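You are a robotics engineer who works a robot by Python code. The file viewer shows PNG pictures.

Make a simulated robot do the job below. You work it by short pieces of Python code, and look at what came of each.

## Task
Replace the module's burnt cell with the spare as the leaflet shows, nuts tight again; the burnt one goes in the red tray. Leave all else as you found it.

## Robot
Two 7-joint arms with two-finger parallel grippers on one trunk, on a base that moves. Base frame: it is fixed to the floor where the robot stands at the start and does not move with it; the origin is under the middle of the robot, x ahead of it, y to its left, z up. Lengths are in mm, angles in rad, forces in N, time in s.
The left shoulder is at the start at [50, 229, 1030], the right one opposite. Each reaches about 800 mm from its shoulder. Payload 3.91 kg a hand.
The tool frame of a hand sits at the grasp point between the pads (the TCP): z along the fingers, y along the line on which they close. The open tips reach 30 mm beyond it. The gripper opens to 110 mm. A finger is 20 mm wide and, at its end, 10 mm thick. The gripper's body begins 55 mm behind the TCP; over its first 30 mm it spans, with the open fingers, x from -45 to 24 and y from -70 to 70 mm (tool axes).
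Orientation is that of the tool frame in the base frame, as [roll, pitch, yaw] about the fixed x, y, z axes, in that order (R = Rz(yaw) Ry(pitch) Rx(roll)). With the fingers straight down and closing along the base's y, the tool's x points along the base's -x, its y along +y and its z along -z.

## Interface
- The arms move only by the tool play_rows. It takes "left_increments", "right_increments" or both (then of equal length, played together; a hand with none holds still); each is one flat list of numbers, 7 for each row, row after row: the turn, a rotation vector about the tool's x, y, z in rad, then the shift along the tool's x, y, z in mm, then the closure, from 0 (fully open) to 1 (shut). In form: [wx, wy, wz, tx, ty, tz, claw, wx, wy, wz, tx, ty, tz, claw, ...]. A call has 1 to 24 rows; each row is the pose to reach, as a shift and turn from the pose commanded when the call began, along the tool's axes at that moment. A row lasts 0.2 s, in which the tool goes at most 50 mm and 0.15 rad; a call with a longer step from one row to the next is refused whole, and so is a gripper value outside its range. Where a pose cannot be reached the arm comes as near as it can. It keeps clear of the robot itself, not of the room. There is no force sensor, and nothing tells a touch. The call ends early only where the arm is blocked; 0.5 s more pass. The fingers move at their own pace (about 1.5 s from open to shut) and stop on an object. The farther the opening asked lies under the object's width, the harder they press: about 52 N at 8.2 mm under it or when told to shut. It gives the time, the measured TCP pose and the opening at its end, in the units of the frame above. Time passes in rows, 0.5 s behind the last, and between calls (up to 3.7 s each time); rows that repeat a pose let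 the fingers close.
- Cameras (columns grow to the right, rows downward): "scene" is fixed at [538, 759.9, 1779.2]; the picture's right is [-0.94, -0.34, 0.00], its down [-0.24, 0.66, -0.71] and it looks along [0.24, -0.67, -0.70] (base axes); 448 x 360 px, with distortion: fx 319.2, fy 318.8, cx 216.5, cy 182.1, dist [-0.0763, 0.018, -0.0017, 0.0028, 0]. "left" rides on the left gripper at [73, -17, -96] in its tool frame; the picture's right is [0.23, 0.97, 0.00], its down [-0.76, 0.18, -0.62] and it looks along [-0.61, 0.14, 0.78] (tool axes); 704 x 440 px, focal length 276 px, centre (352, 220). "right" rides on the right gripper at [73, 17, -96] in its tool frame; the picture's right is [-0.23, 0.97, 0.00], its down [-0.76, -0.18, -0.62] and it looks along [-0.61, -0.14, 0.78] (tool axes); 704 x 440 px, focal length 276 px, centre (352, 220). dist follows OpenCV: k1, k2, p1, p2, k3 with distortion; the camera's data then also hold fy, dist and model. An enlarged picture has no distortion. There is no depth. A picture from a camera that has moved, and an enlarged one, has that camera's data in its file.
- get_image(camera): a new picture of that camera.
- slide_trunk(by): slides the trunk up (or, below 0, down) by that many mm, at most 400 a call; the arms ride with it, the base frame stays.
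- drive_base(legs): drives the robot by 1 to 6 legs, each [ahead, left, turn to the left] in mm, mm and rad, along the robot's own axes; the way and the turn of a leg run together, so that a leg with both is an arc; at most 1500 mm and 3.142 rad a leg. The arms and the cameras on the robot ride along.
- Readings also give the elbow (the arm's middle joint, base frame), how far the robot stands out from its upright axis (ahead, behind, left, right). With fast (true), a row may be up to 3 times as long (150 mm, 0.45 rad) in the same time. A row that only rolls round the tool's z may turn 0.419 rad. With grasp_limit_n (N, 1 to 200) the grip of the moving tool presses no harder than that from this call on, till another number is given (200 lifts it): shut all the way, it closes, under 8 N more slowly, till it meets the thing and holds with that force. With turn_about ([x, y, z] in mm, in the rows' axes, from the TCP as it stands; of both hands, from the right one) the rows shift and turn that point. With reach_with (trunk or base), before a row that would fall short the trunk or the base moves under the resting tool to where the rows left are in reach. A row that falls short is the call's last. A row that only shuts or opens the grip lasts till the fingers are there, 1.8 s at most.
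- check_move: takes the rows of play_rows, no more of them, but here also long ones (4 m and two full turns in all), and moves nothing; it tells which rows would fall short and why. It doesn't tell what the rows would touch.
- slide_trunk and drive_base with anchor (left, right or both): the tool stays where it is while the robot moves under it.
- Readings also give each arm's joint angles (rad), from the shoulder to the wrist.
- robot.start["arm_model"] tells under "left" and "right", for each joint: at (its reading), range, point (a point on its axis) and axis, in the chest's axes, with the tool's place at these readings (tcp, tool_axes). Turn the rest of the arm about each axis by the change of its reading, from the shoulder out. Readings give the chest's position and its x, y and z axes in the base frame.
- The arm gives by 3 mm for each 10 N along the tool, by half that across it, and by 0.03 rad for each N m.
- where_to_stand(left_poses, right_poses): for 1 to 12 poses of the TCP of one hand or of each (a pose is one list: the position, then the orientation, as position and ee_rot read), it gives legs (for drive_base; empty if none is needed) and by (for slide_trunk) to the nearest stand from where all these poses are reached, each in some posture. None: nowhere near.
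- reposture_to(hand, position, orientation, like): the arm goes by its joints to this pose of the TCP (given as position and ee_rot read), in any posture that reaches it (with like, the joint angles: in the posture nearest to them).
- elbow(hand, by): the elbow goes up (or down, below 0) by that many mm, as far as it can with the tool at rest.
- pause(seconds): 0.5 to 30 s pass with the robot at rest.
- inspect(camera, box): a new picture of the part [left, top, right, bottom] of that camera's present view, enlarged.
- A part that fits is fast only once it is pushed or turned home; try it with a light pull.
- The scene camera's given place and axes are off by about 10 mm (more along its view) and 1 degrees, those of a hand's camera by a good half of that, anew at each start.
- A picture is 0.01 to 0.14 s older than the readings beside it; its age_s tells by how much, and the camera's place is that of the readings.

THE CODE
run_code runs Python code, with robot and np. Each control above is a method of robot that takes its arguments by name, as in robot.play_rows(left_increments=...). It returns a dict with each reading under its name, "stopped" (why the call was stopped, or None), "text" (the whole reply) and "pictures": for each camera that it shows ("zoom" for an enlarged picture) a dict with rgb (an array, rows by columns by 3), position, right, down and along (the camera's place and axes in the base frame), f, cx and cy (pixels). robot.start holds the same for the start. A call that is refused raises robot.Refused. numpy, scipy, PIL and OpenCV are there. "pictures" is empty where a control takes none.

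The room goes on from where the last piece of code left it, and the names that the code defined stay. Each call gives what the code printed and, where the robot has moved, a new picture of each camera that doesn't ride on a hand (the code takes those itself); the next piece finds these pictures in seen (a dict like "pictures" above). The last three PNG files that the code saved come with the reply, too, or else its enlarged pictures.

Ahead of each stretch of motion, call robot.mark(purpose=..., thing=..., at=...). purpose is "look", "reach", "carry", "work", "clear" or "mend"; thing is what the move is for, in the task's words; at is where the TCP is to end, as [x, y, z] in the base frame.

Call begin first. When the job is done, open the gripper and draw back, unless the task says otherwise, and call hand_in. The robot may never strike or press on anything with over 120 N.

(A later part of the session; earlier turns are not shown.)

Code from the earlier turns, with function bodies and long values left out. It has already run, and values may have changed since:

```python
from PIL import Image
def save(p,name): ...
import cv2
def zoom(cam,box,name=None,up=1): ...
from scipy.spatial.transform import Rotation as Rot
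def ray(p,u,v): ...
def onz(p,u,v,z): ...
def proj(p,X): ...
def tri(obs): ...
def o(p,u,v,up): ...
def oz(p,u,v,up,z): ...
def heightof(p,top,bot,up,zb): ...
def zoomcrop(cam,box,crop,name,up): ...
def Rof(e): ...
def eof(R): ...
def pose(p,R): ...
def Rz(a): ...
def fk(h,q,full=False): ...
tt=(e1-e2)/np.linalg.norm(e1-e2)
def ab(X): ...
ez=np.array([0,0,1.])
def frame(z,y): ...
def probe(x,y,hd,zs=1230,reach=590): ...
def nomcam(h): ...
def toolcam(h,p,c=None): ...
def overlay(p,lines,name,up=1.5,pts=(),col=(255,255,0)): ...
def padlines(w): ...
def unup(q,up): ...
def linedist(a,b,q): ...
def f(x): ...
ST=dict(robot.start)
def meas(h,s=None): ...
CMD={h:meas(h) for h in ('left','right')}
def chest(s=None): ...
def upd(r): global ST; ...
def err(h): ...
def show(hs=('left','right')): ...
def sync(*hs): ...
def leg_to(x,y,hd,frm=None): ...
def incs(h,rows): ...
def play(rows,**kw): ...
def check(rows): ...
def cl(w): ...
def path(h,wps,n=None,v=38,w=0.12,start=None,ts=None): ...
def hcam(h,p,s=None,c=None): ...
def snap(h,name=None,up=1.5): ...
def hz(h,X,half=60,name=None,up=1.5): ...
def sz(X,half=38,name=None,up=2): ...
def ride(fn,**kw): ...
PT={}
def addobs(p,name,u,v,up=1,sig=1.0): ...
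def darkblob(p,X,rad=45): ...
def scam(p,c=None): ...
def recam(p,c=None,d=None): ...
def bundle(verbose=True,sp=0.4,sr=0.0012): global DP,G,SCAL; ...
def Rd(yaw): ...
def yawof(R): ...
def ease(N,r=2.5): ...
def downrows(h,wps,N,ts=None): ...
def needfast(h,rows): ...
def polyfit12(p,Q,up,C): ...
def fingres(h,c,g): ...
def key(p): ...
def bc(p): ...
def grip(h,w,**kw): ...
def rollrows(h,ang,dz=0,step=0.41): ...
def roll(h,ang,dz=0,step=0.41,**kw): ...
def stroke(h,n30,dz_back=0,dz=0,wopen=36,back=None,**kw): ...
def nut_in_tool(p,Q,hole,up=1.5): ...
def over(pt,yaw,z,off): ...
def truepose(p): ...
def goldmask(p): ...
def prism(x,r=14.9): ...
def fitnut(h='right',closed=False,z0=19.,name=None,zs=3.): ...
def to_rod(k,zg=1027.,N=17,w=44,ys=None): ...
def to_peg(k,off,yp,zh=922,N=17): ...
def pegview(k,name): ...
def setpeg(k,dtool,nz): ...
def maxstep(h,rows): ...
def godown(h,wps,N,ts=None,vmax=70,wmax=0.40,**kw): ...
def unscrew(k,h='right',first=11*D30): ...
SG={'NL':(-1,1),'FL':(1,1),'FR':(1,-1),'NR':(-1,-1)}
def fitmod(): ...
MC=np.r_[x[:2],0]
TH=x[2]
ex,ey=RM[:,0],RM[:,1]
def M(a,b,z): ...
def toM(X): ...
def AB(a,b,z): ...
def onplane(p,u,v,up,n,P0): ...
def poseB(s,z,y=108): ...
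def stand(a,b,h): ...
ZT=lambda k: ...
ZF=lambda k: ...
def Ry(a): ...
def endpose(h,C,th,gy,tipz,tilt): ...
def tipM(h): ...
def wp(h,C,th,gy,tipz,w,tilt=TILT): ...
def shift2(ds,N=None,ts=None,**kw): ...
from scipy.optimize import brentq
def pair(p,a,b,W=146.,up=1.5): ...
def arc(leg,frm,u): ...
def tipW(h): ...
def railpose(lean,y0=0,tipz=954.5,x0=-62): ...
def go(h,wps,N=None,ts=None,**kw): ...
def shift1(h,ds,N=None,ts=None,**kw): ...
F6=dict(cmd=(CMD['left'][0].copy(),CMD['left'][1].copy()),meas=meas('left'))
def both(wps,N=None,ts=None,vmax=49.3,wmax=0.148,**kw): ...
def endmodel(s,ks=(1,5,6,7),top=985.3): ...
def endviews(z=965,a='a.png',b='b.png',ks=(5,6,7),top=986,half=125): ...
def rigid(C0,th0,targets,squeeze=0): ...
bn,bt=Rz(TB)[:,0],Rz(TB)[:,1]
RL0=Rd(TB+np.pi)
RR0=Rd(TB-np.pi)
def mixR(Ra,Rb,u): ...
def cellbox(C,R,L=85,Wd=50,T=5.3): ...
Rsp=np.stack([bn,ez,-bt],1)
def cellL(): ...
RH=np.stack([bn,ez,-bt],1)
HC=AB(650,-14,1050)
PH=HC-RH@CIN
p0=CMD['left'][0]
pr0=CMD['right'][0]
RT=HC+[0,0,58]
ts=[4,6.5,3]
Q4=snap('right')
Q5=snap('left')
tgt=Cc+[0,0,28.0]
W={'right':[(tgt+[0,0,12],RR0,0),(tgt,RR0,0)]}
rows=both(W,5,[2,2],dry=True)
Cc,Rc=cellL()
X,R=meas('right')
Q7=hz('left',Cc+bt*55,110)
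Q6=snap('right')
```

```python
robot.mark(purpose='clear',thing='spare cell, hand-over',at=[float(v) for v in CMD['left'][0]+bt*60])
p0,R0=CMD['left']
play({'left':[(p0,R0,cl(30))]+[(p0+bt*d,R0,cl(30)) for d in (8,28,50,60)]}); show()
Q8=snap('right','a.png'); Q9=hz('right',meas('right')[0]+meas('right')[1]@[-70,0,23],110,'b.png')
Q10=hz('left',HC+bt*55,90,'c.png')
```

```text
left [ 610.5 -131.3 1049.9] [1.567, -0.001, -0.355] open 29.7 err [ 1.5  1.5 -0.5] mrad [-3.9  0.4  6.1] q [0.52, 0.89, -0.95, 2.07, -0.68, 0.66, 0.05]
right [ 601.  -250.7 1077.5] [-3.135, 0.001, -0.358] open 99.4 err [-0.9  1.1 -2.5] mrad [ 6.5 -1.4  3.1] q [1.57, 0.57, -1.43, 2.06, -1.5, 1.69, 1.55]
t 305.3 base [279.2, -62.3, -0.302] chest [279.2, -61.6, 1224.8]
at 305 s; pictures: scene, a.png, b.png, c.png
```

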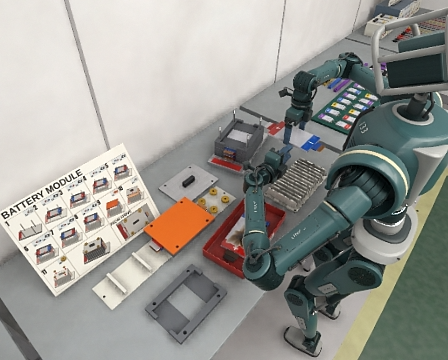

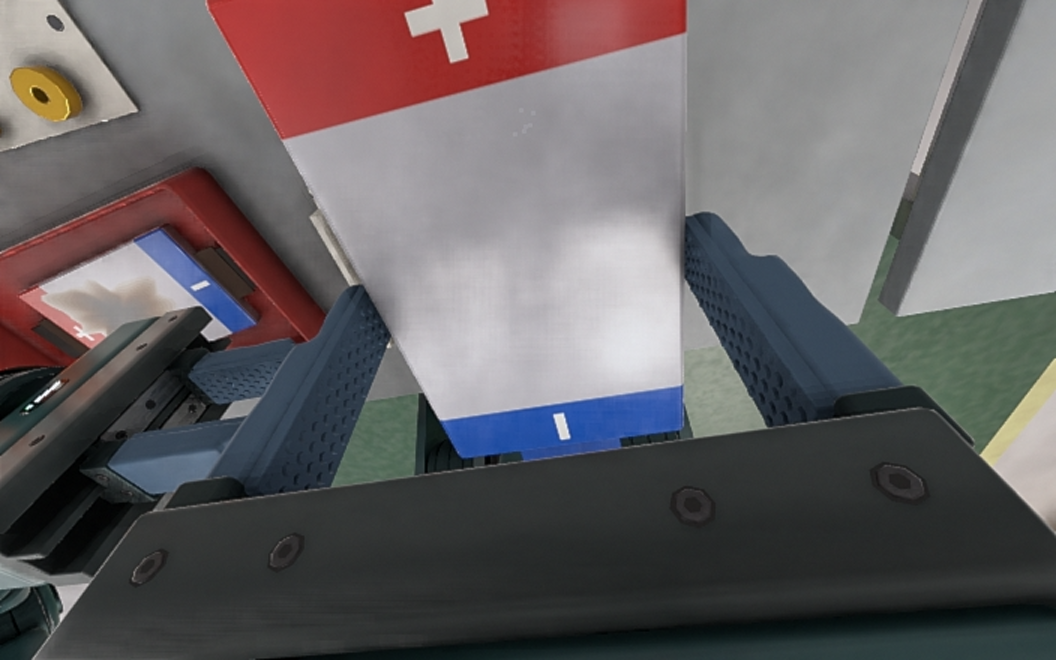

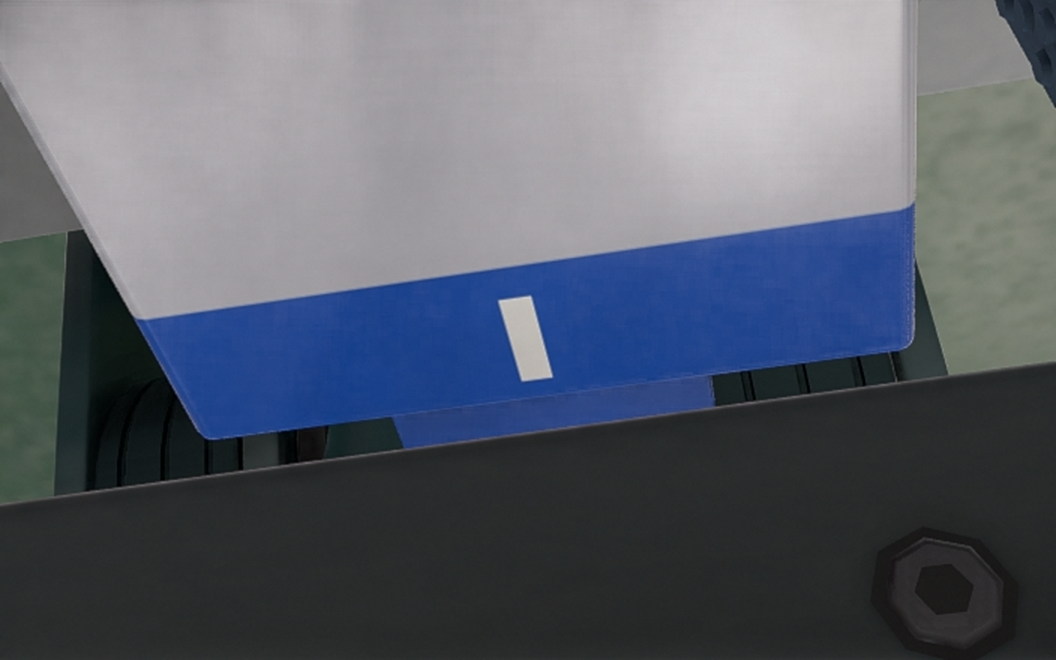

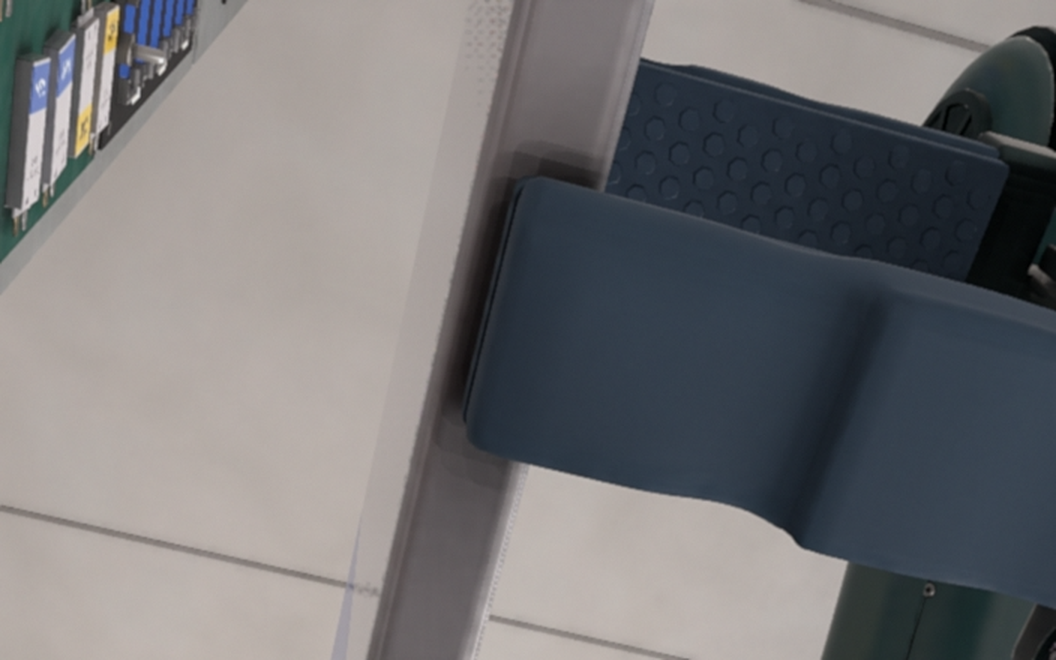

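```python
def pairT(p,a,b,W,up=1.5):
    t=toolcam(p['hand'],p)
    z=brentq(lambda z:np.linalg.norm(oz(t,*a,up,z)-oz(t,*b,up,z))-W,-60,300)
    return oz(t,*a,up,z),oz(t,*b,up,z)
print('red band',pairT(Q8,(281,138),(686.5,32),100)); print('blue band',pairT(Q9,(134,319),(916,204),100)); print('blue end',pairT(Q9,(203,441),(915,348),100))
sync('left','right')
RP=Rd(TH-np.pi/2)
pr0,Rr0=CMD['right']; pl0,Rl0=CMD['left']
PRh=M(0,-0.5,1060)
pf,Rf=F6['tab2']['meas']
W={'right':[(pr0+0.3*(PRh-pr0)+[0,0,8],mixR(Rr0,RP,0.22),1.),(PRh+[0,0,6]-ex*18,mixR(Rr0,RP,0.92),1.),(PRh,RP,1.)],
   'left':[(pl0+bt*130+[0,0,5],mixR(Rl0,Rf,0.2),cl(34)),(pf+[0,0,95]-bt*50,mixR(Rl0,Rf,0.92),cl(42)),(pf+[0,0,50],Rf,cl(42))]}
ts=[5,11,3]
rows=both(W,23,ts,dry=True,wmax=0.2,vmax=60); print(len(rows['left']),check(rows))
```

```text
red band (array([ 57.3, -49.9,  23.8]), array([56.5, 50.1, 23.8]))
blue band (array([-56.4, -50.1,  23.3]), array([-57.4,  49.9,  23.3]))
blue end (array([-84.4, -50.2,  23.2]), array([-85.8,  49.8,  23.2]))
23 every row is in reach
at 305 s; pictures: scene
```

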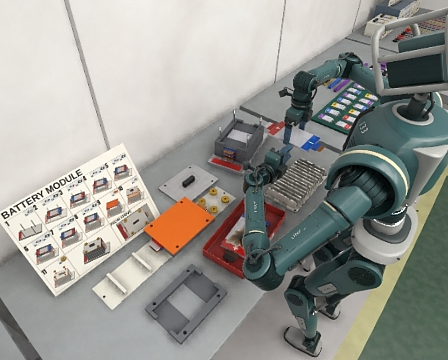

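```python
robot.mark(purpose='carry',thing='spare cell',at=list(M(0,0,983)))
both(W,23,ts,wmax=0.2,vmax=60); show(); print(ST['left_elbow'],ST['right_elbow'],tipM('right'))
def topmodel(z):
    return [[M(-73,-97.7,z),M(73,-97.7,z),M(73,97.7,z),M(-73,97.7,z),M(-73,-97.7,z)],[M(-51,-87.7,z),M(51,-87.7,z),M(51,87.7,z),M(-51,87.7,z),M(-51,-87.7,z)]]+[[M(a*61.9,b*70,z),M(a*61.9,b*70,1011.5)] for a in(-1,1) for b in(-1,1)]
U0=snap('right'); overlay(U0,topmodel(952.1),'a.png',col=(0,255,0))
U1=snap('left','b.png'); sz(M(0,0,990),45,'c.png')
```

```text
left [707.8 418.6 946.8] [-3.133, 0.108, 1.212] open 42.1 err [-0.3 -0.8 -0.7] mrad [-3.4  2.3 -3.1] q [-0.28, 2.13, -0.75, 1.64, -0.6, 0.73, 0.9]
right [ 828.  -328.4 1060.1] [-3.138, 0.005, 1.452] open 99.4 err [0.1 0.  0.1] mrad [-4.5  4.2  0.7] q [1.59, 0.18, -1.5, 0.86, -1.61, 1.65, -1.07]
t 310.4 base [279.2, -62.3, -0.302] chest [278.0, -62.5, 1220.2]
[527.8, 381.5, 1364.2] [539.0, -420.2, 1228.8] [  -0.    -0.6 1030.1]
at 310 s; pictures: scene, a.png, b.png, c.png
```

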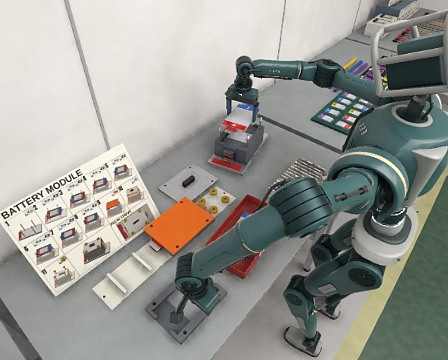

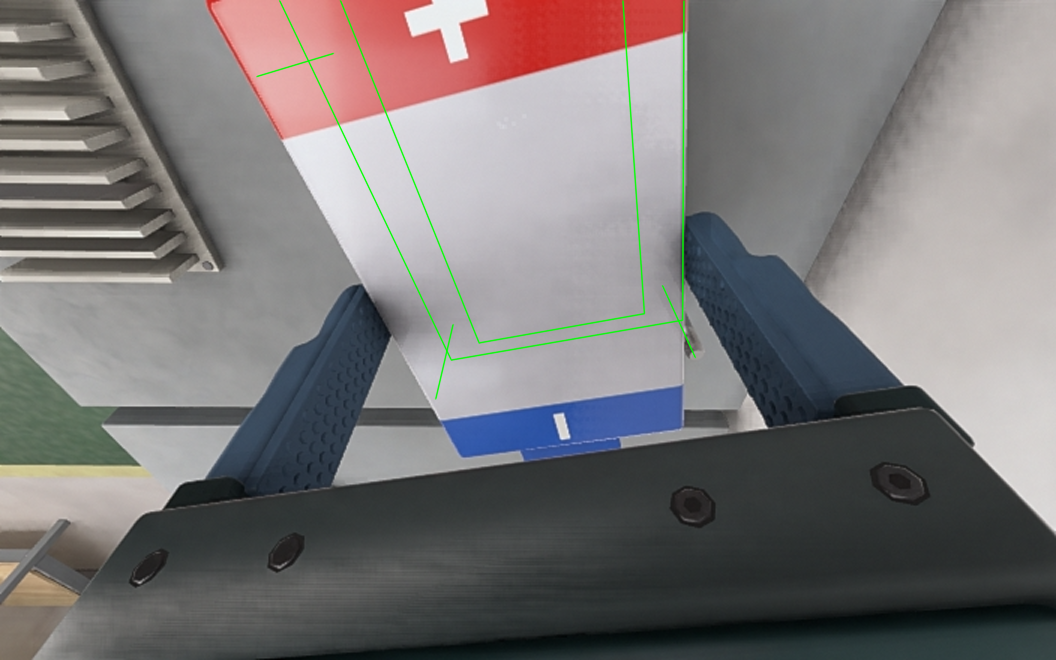

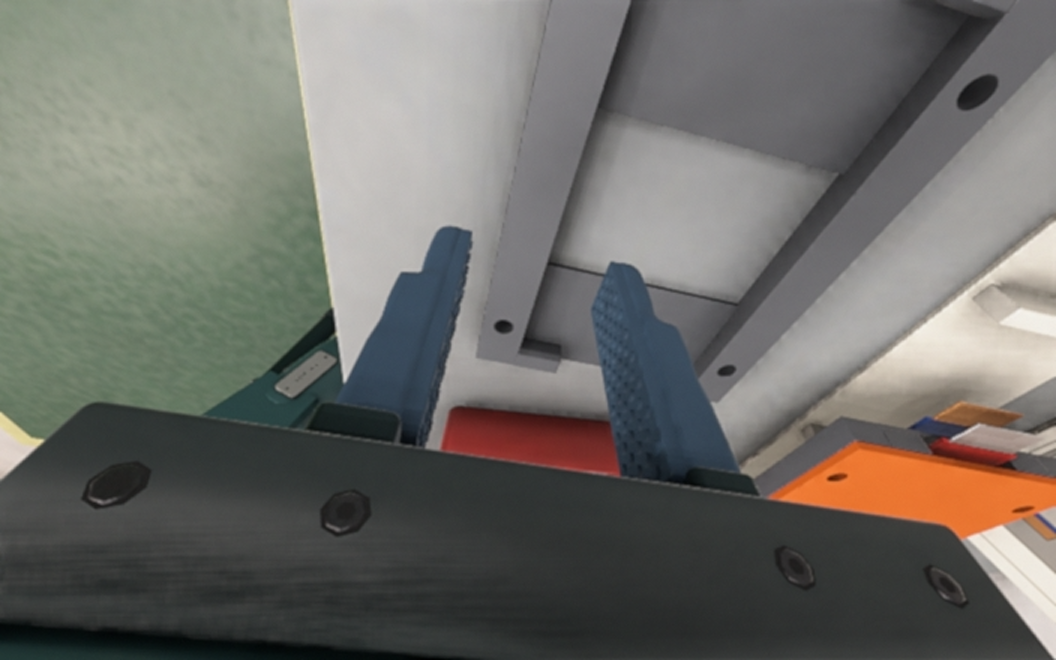

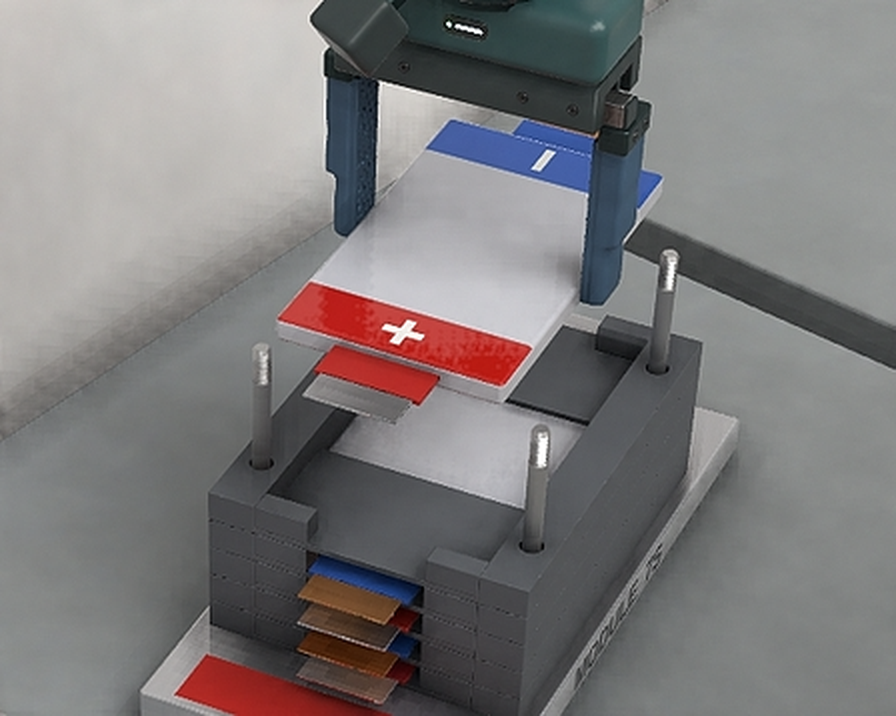

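```python
RP2=Rot.from_rotvec(ex*0.008-ey*0.004).as_matrix()@RP
go('right',[(M(0,-0.2,989.8),RP2,1.)],8); show(['right']); print(tipM('right'))
U0=snap('right'); overlay(U0,topmodel(952.1),'a.png',col=(0,255,0))
U2=hz('right',M(62,-75,980),70); overlay(U2,topmodel(952.1),'b.png',col=(0,255,0))
U3=scam(sz(M(0,75,955),26,'c.png'))
```

```text
right [ 827.3 -329.8  990.8] [3.141, -0.007, 1.449] open 99.4 err [-0.6 -1.7  1. ] mrad [-0.6  3.5 -2.2] q [1.48, 0.18, -1.53, 0.86, -1.65, 1.53, -1.08]
t 312.3 base [279.2, -62.3, -0.302] chest [278.1, -62.6, 1220.2]
[ -0.4  -1.7 960.8]
at 312 s; pictures: scene, a.png, b.png, c.png
```

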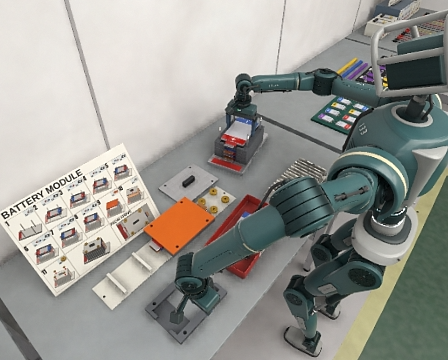

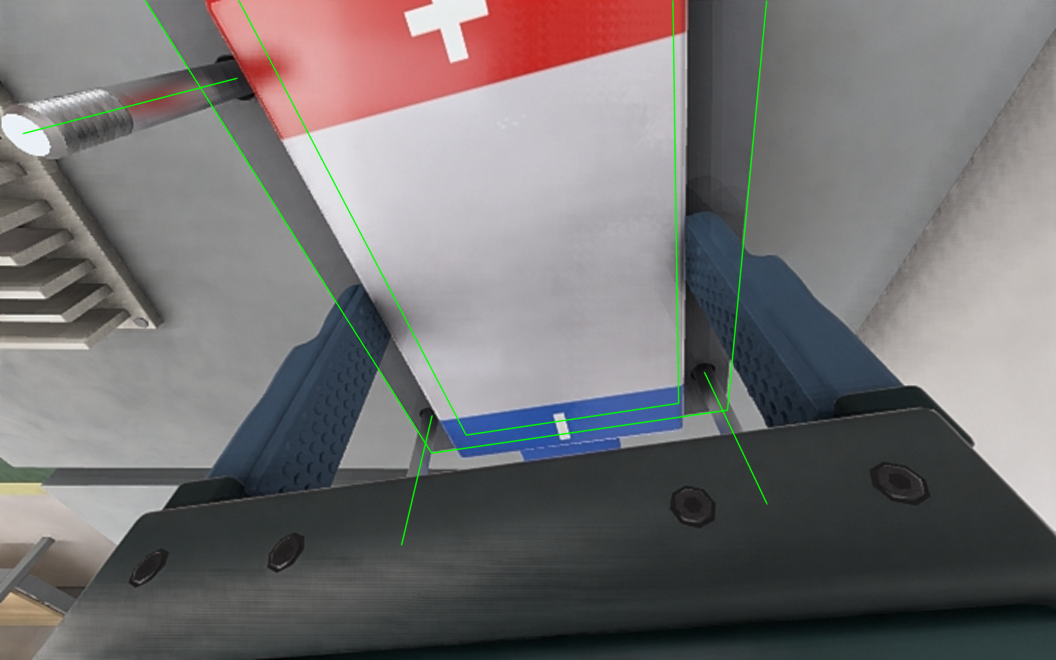

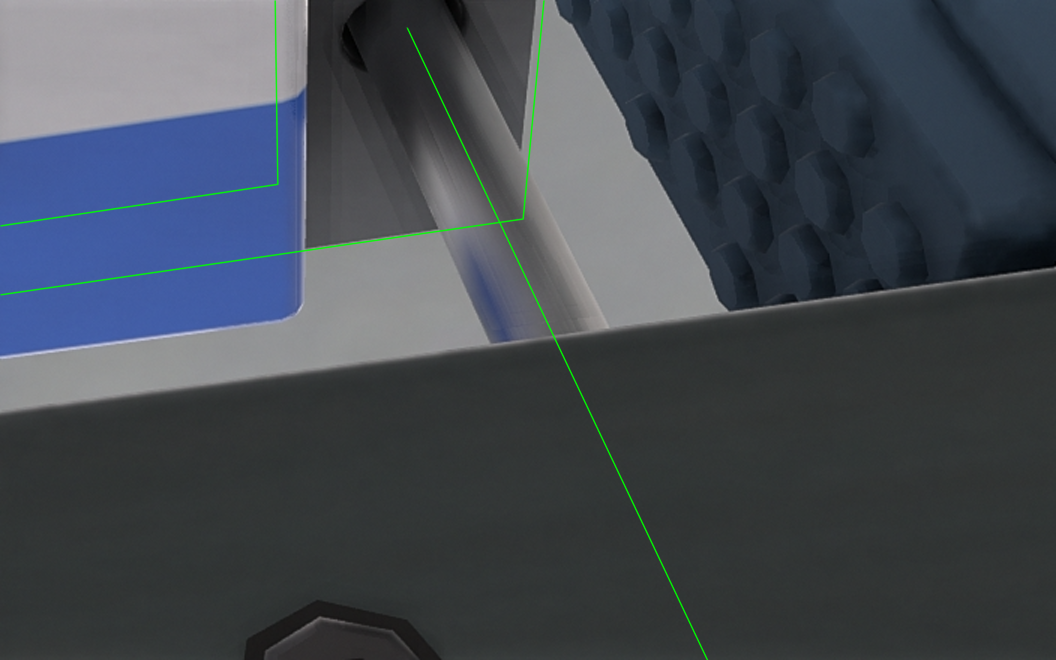

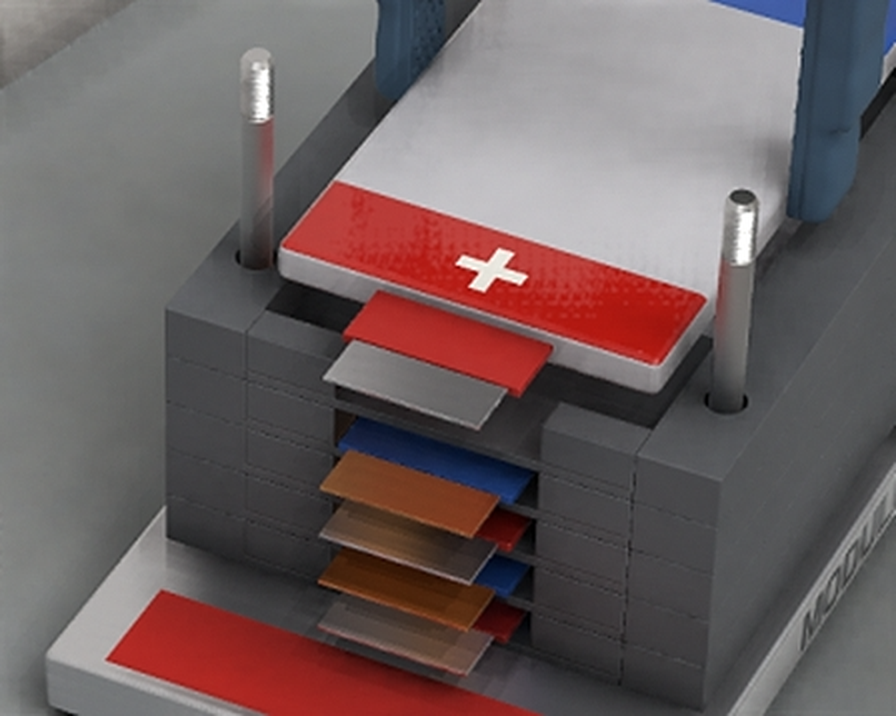

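```python
from scipy.ndimage import map_coordinates, gaussian_filter
def edgeoffs(p,A,B,nrm,rng=3.,n=9,step=0.05):
    """strongest edge near the model line A-B; offset in mm along nrm"""
    g=gaussian_filter(p['rgb'].astype(float),(1,1,0)); out=[]
    d=np.arange(-rng,rng+1e-6,step)
    for u in np.linspace(0,1,n):
        X=A+(B-A)*u; prof=0
        for k in (-1,0,1):
            q=proj(p,X+k*0.7*(B-A)/np.linalg.norm(B-A)+np.outer(d,nrm))
            if q.min()<1 or q[:,0].max()>702 or q[:,1].max()>438: prof=None;break
            prof=prof+np.stack([map_coordinates(g[...,c],[q[:,1],q[:,0]],order=1) for c in range(3)],1)
        if prof is None: out.append(np.nan); continue
        gr=gaussian_filter(np.linalg.norm(np.gradient(prof,axis=0),axis=1),2); out.append(d[np.argmax(gr)])
    return np.array(out)
for x,ys in ((-73,(85,80)),(-73,(55,20)),(-73,(-55,-70)),(73,(70,35)),(73,(-55,-80))):
    A,B=M(x,ys[0],952.1),M(x,ys[1],952.1); p=hz('right',(A+B)/2,80)
    print(x,ys,np.round(edgeoffs(p,A,B,ex,n=5),2).tolist())
p=hz('right',M(-62,70,1011.5),59,'a.png'); print((proj(p,M(-61.9,70,1011.5))+.5)*1.5-.5)
X,R=meas('right'); 
for y,xs in ((50,(60,40)),(50,(-40,-70)),(-50,(60,40)),(-50,(-40,-70))):
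    A,B=X+R@[xs[0],y,23.8],X+R@[xs[1],y,23.8]; p=hz('right',(A+B)/2,80)
    print('cell',y,xs,np.round(edgeoffs(p,A,B,R[:,1],2,n=5),2).tolist(),toM((A+B)/2))
```

```text
-73 (85, 80) [0.05, 0.05, 0.05, 0.05, 0.05]
-73 (55, 20) [-0.0, -0.0, -0.0, -0.0, -0.0]
-73 (-55, -70) [-0.05, -0.05, -0.1, -0.05, -0.1]
73 (70, 35) [nan, nan, 0.15, 0.1, 0.05]
73 (-55, -80) [-2.7, 2.1, -0.65, -0.7, -0.7]
[133.3 329.6]
cell 50 (60, 40) [0.35, 0.35, 0.3, 0.3, 0.3] [ 49.7  48.1 967.4]
cell 50 (-40, -70) [0.1, 0.05, 0.0, 0.0, -0.05] [ 49.5 -56.9 966.6]
cell -50 (60, 40) [0.0, -0.1, -0.1, -0.1, -0.15] [-50.3  48.3 967.3]
cell -50 (-40, -70) [-0.4, -0.4, -0.45, -0.5, -0.55] [-50.5 -56.7 966.6]
at 312 s; pictures: a.png
```

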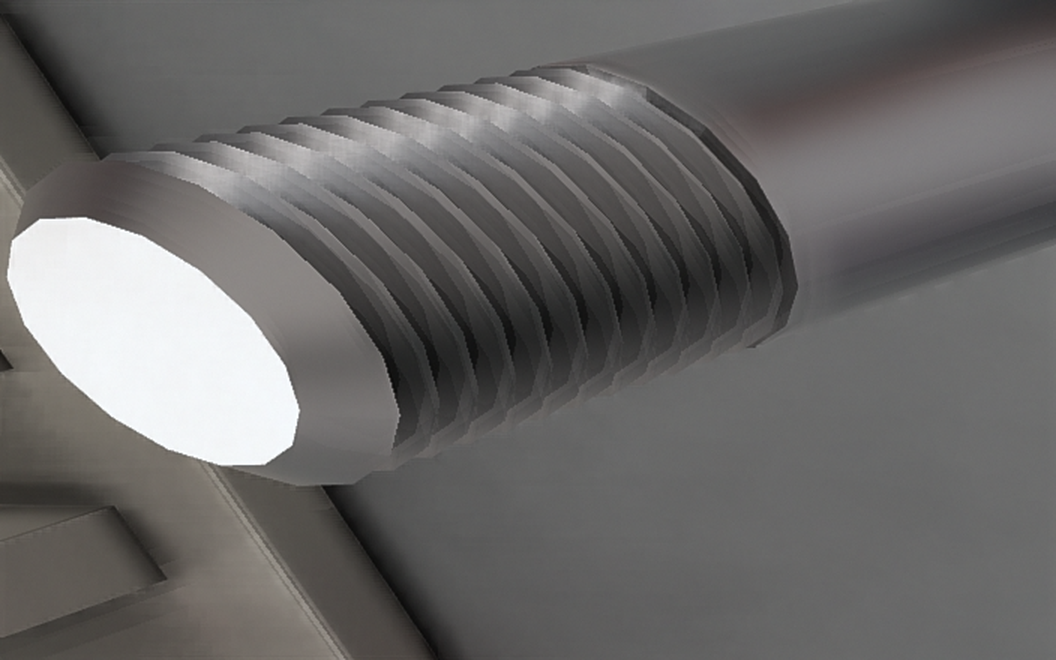

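```python
d=ex*0.3+ey*1.4
shift1('right',[d+[0,0,-2],d+[0,0,-9.3]],5,[2,3]); show(['right']); print(tipM('right'))
for x,ys in ((-73,(55,20)),(-73,(-55,-70)),(73,(50,35)),(73,(-60,-80))):
    A,B=M(x,ys[0],952.1),M(x,ys[1],952.1); p=hz('right',(A+B)/2,80)
    print(x,ys,np.round(edgeoffs(p,A,B,ex,n=5),2).tolist())
U0=snap('right'); overlay(U0,topmodel(952.1),'a.png',col=(0,255,0))
U3=scam(sz(M(0,75,955),26,'c.png'))
```

```text
right [ 828.6 -327.8  982.6] [-3.141, -0.007, 1.451] open 99.4 err [ 0.2 -1.   2.1] mrad [-0.4  4.7 -0.2] q [1.47, 0.17, -1.53, 0.85, -1.65, 1.52, -1.08]
t 313.4 base [279.2, -62.3, -0.302] chest [278.0, -62.5, 1220.3]
[  0.6   0.4 952.6]
-73 (55, 20) [-0.0, -0.0, -0.0, -0.05, -0.05]
-73 (-55, -70) [-0.1, -0.1, -0.1, -0.1, -0.1]
73 (50, 35) [0.65, 0.65, 0.6, 0.6, 0.65]
73 (-60, -80) [1.15, 0.35, 0.35, 0.35, 0.35]
at 313 s; pictures: scene, a.png, c.png
```

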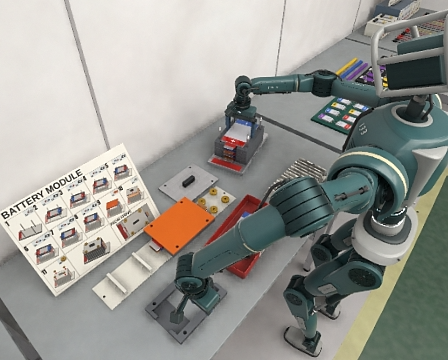

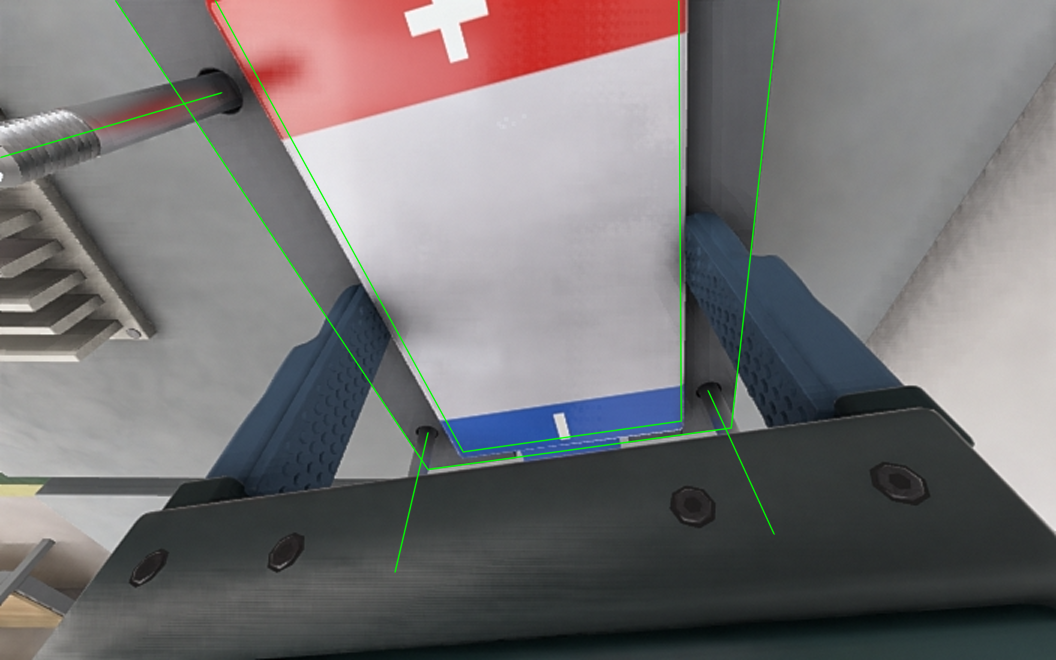

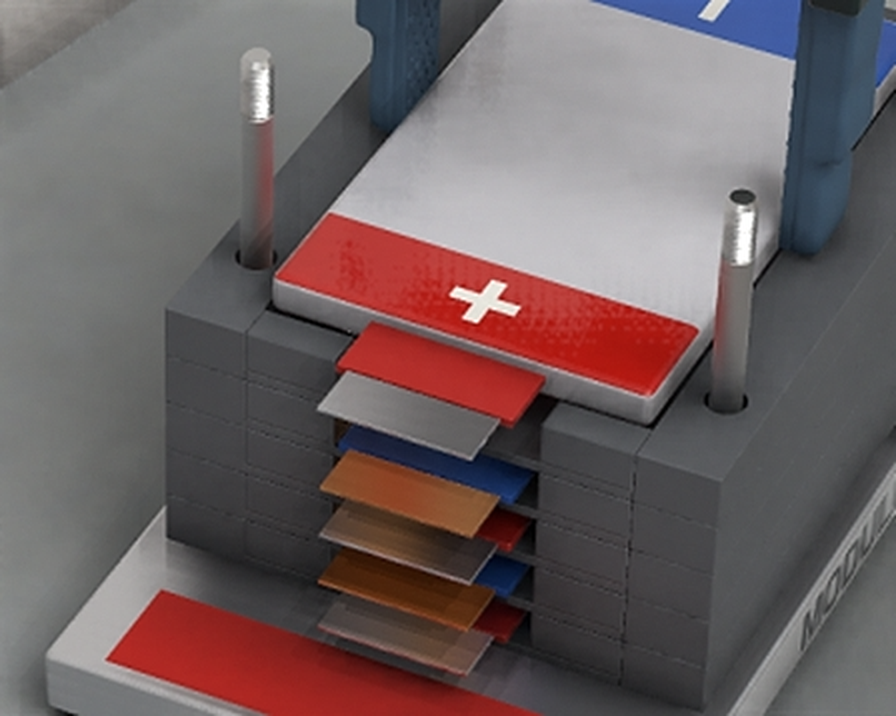

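```python
robot.mark(purpose='clear',thing='spare cell',at=list(M(0,-135,1070)))
p0,R0=CMD['right']
play({'right':[(p0+[0,0,1.0],R0,0.0)]}); show(['right'])
U4=snap('right'); overlay(U4,topmodel(952.1),'a.png',col=(0,255,0))
print('red band',pairT(U4,(305,140),(680,35),100))
U5=scam(sz(M(0,75,955),26,'c.png'))
```

```text
right [ 828.6 -325.8  983.4] [-3.141, -0.004, 1.451] open 109.6 err [0.2 1.  1.9] mrad [-3.4  5.  -0.2] q [1.47, 0.17, -1.53, 0.84, -1.65, 1.52, -1.08]
t 314.0 base [279.2, -62.3, -0.302] chest [277.6, -62.3, 1220.3]
red band (array([ 54.4, -48.9,  32.3]), array([55.2, 51.1, 32.3]))
at 314 s; pictures: scene, a.png, c.png
```

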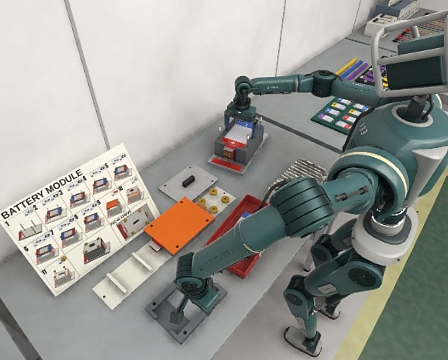

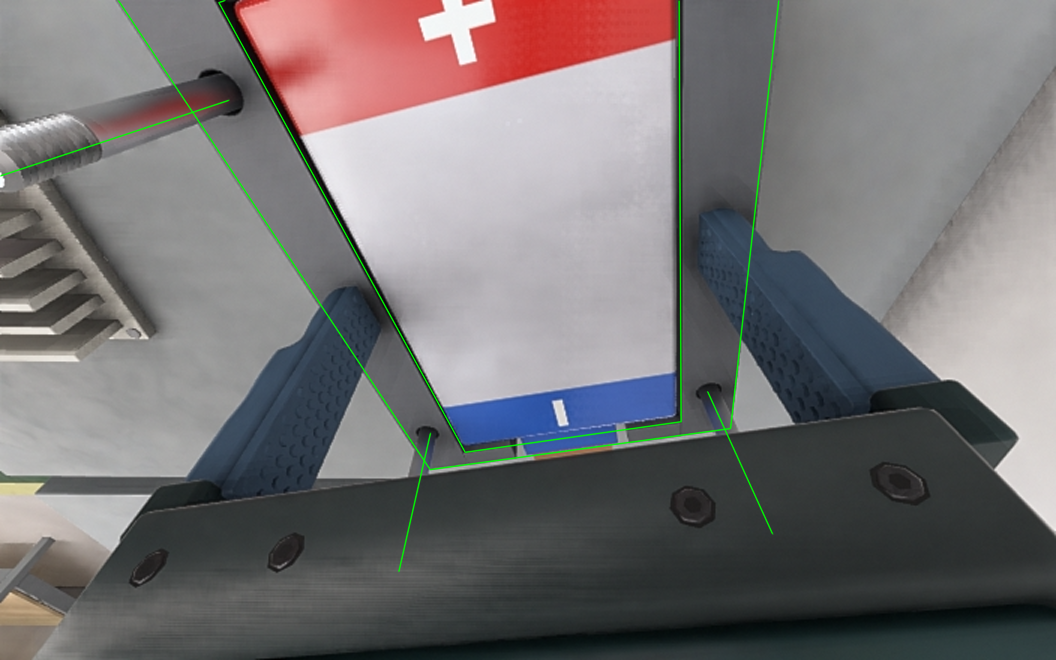

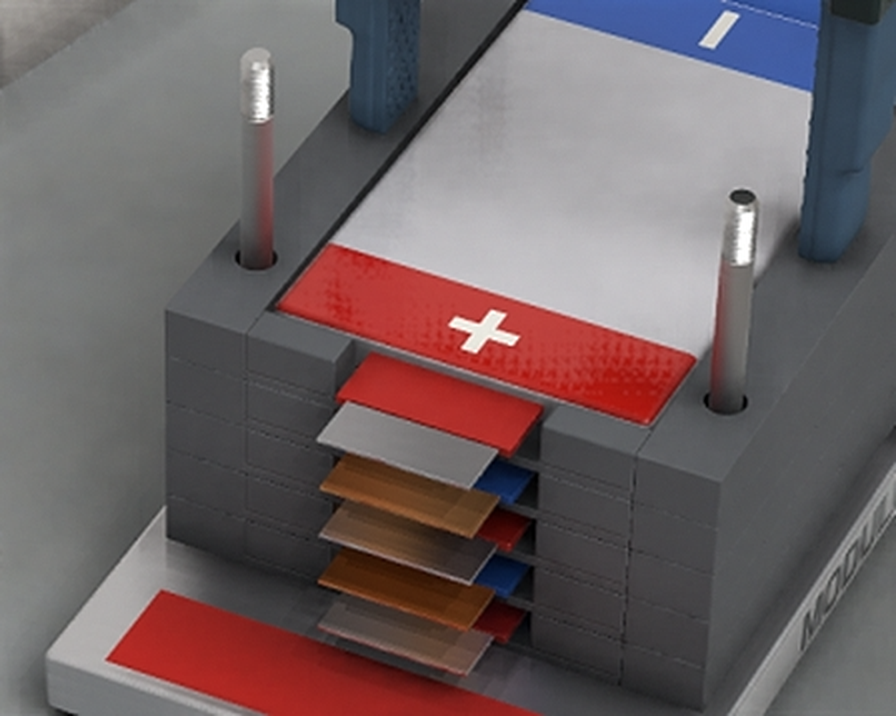

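```python
sync('left'); 
pr0,Rr0=CMD['right']; pr,Rr=endpose('right',MC,TH,135,1040,0.0)
pf,Rf=F6['tab2']['meas']; pf=pf+[0,0,-2.2]
yr=TH-np.pi/2
W={'right':[(pr0+[0,0,60],Rr0,cl(104)),(M(0,-45,1072),Rd(yr-1.1),cl(85)),(M(0,-110,1074),Rd(yr-2.5),cl(64)),(pr,Rr,cl(60))],
   'left':[(pf+[0,0,45],Rf,cl(42)),(pf+[0,0,28],Rf,cl(42)),(pf+[0,0,9],Rf,cl(40)),(pf,Rf,cl(38))]}
robot.mark(purpose='reach',thing='empty sixth frame',at=[float(v) for v in pf])
both(W,14,[2.5,3.2,4,2.2],wmax=0.4); show()
U6=snap('left','a.png'); Image.fromarray(cv2.resize(F6['view']['rgb'],None,fx=1.5,fy=1.5,interpolation=cv2.INTER_CUBIC)).save('b.png')
U7=hz('right',M(0,-80,950),170); overlay(U7,topmodel(952.1),'c.png',col=(0,255,0))
```

```text
left [710.1 418.9 896. ] [-3.138, 0.105, 1.21] open 38.2 err [ 2.  -0.5  0.7] mrad [-2.3 -3.4 -4.6] q [-0.43, 2.02, -0.64, 1.58, -0.67, 0.66, 0.93]
right [ 811.9 -462.3 1072.3] [3.141, -0.002, -1.694] open 60.3 err [ 0.  -0.3  2.3] mrad [-1.9  0.8 -3.7] q [1.6, 0.37, -1.47, 0.78, -1.63, 1.68, 1.8]
t 317.2 base [279.2, -62.3, -0.302] chest [277.7, -62.5, 1220.2]
at 317 s; pictures: scene, a.png, b.png, c.png
```

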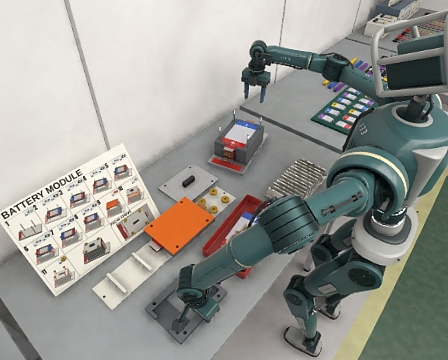

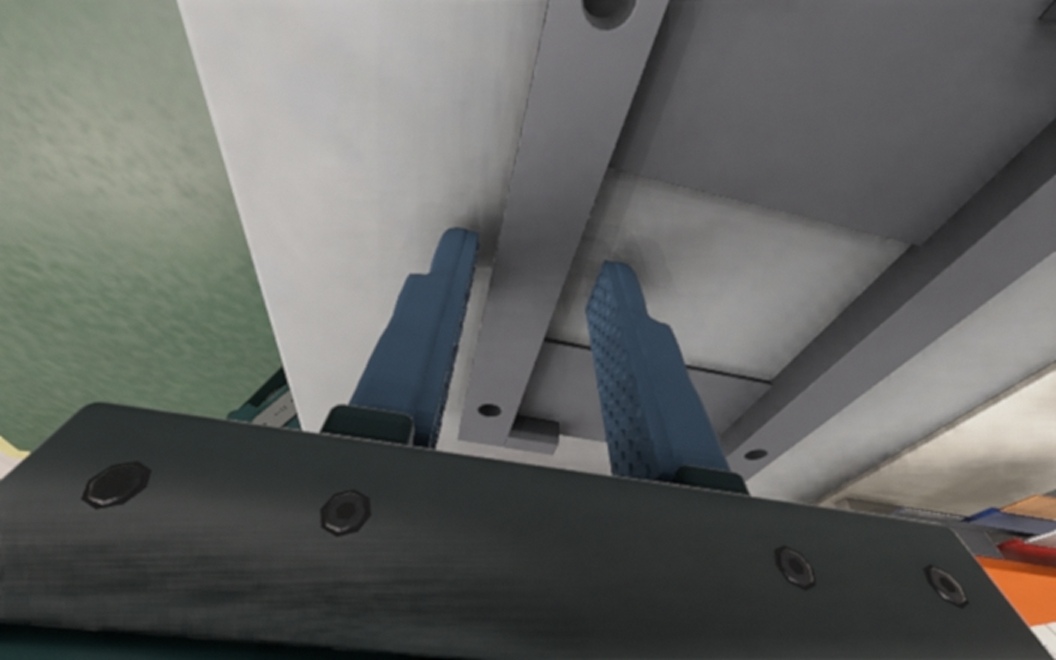

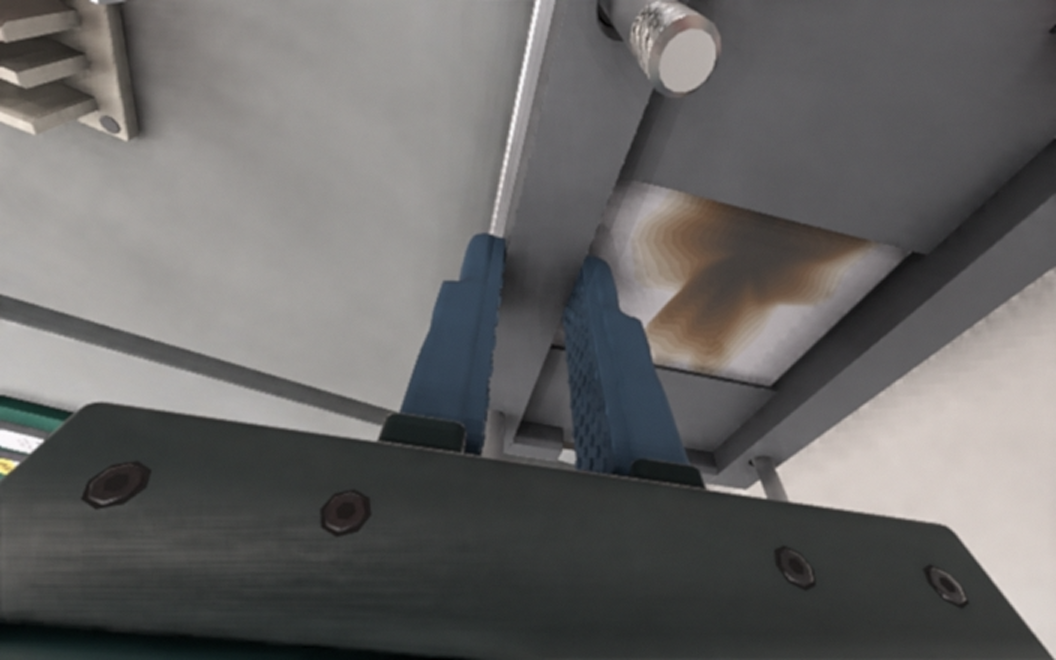

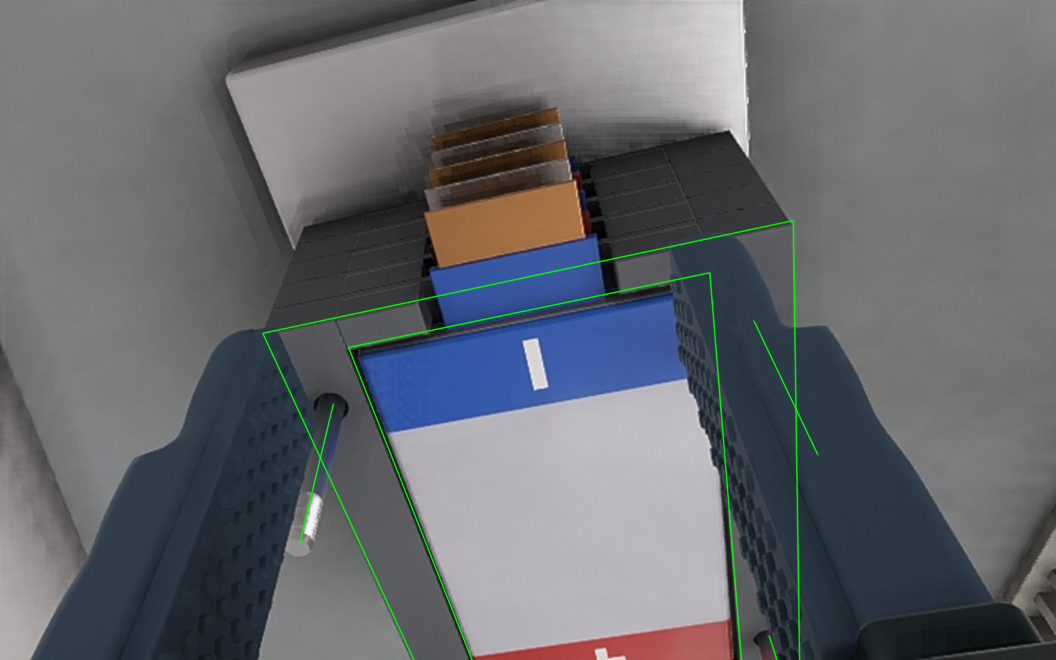

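```python
p0,R0=CMD['left']
play({'left':[(p0-bn*1.6+bt*0.5,R0,cl(30)),(p0-bn*1.6+bt*0.5,R0,1.0)]}); show(['left'])
Xg,Rg=meas('left'); print(tipW('left'))
sync('left')
ph,Rh=F6['meas']; ph=ph+[0,0,70]-ez*(F6['tab2']['meas'][0][2]-Xg[2])+ey*1.0
p0,R0=CMD['left']
robot.mark(purpose='carry',thing='empty sixth frame',at=[float(v) for v in ph-[0,0,70]])
wps=[(p0+[0,0,30],R0,1.),(p0+[0,0,105]-tt*35,R0,1.),(ph+0.25*(p0-ph)*[1,1,0]+[0,0,10],mixR(R0,Rh,0.75),1.),(ph,Rh,1.)]
rows=go('left',wps,24,[2.5,3,11.5,6],vmax=70,dry=True); print(len(rows['left']),check(rows))
go('left',wps,24,[2.5,3,11.5,6],vmax=70); show(); print(ST['left_elbow'],tipM('left'))
X,R=meas('left')
U8=snap('left','a.png')
HV={k:hz('left',M(SG[k][0]*61.9,SG[k][1]*70,1036),59) for k in ('NL','NR','FR')}
Image.fromarray(np.hstack([HV['NR']['rgb'],HV['FR']['rgb']])).save('b.png'); save(HV['NL'],'c.png')
```

```text
left [709.6 419.4 896.3] [-3.137, 0.105, 1.21] open 21.3 err [ 2.8 -1.   1. ] mrad [-2.  -2.4 -4.7] q [-0.43, 2.02, -0.64, 1.58, -0.67, 0.66, 0.93]
t 317.9 base [279.2, -62.3, -0.302] chest [277.7, -62.5, 1220.2]
[708.4 416.5 866.5]
24 every row is in reach
left [ 768.3 -319.1 1055.4] [-3.133, 0.098, 1.459] open 21.3 err [ 2.2 -1.6 -0.8] mrad [1.6 4.8 1.5] q [1.53, -0.2, -1.37, 0.76, -1.7, 1.6, 2.71]
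right [ 812.1 -462.  1072.2] [3.138, 0.0, -1.69] open 60.3 err [ 0.2 -0.   2.2] mrad [0.4 3.6 0.3] q [1.6, 0.37, -1.47, 0.78, -1.63, 1.67, 1.79]
t 325.6 base [279.2, -62.3, -0.302] chest [278.0, -61.5, 1223.0]
[655.0, -21.9, 1215.5] [ -60.5   -1.3 1025.5]
at 326 s; pictures: scene, a.png, b.png, c.png
```

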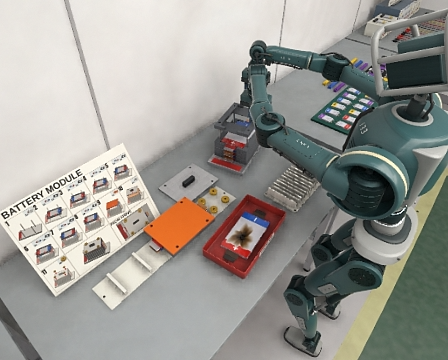

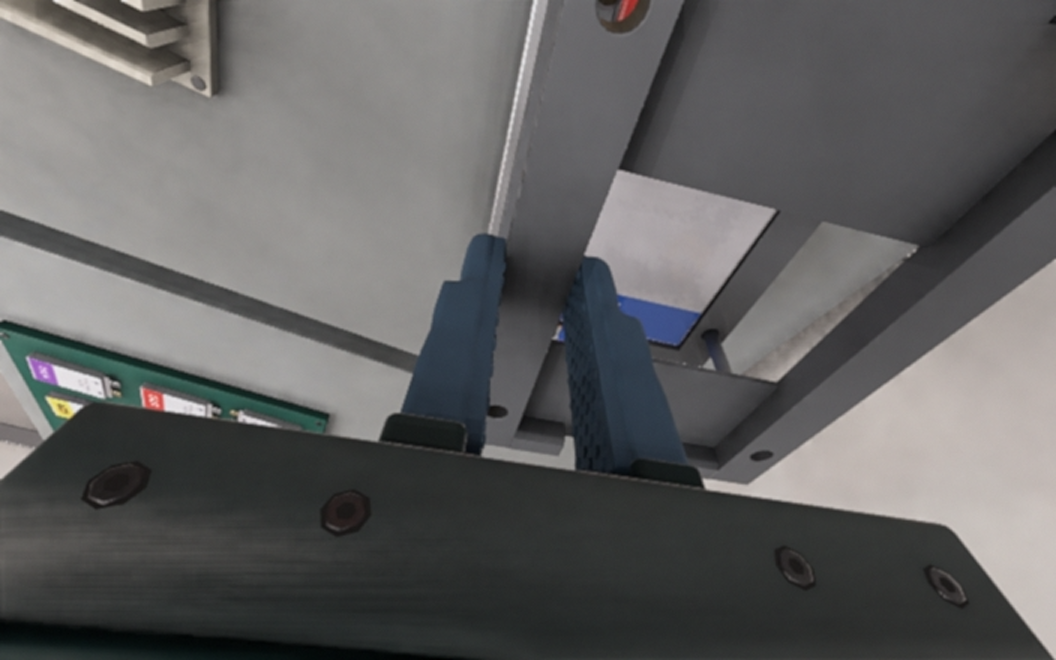

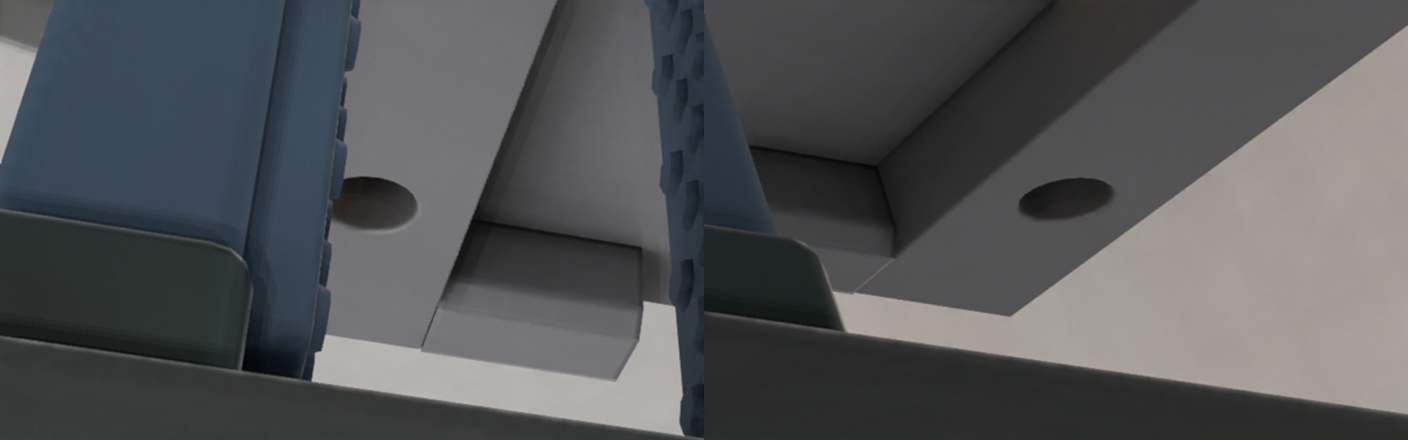

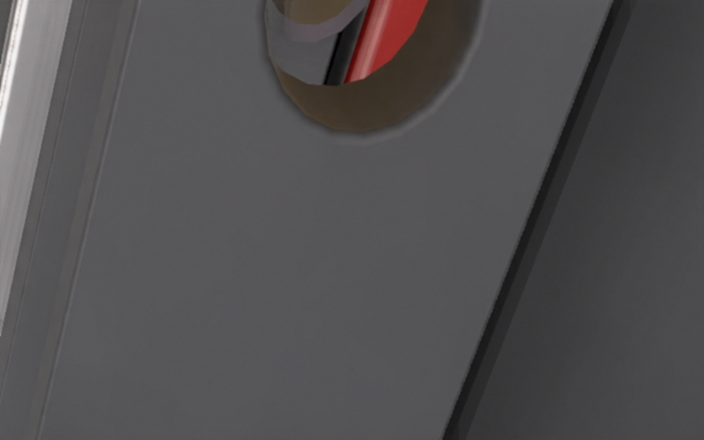

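```python
U9=hz('right',M(0,-80,1000),200,'a.png')
U10=hz('left',M(62,-70,952),70); overlay(U10,topmodel(952.1),'b.png',col=(0,255,0))
U11=hz('left',PT['rackFR'],59); print('rack dot',darkblob(dict(U11,rgb=(U11['rgb']*0.8).astype(np.uint8)),PT['rackFR'],60),proj(U11,PT['rackFR']))
U12=scam(sz(M(0,50,1000),38,'c.png'))
```

```text
rack dot [352.4 217. ] [352.4 220. ]
at 326 s; pictures: a.png, b.png, c.png
```

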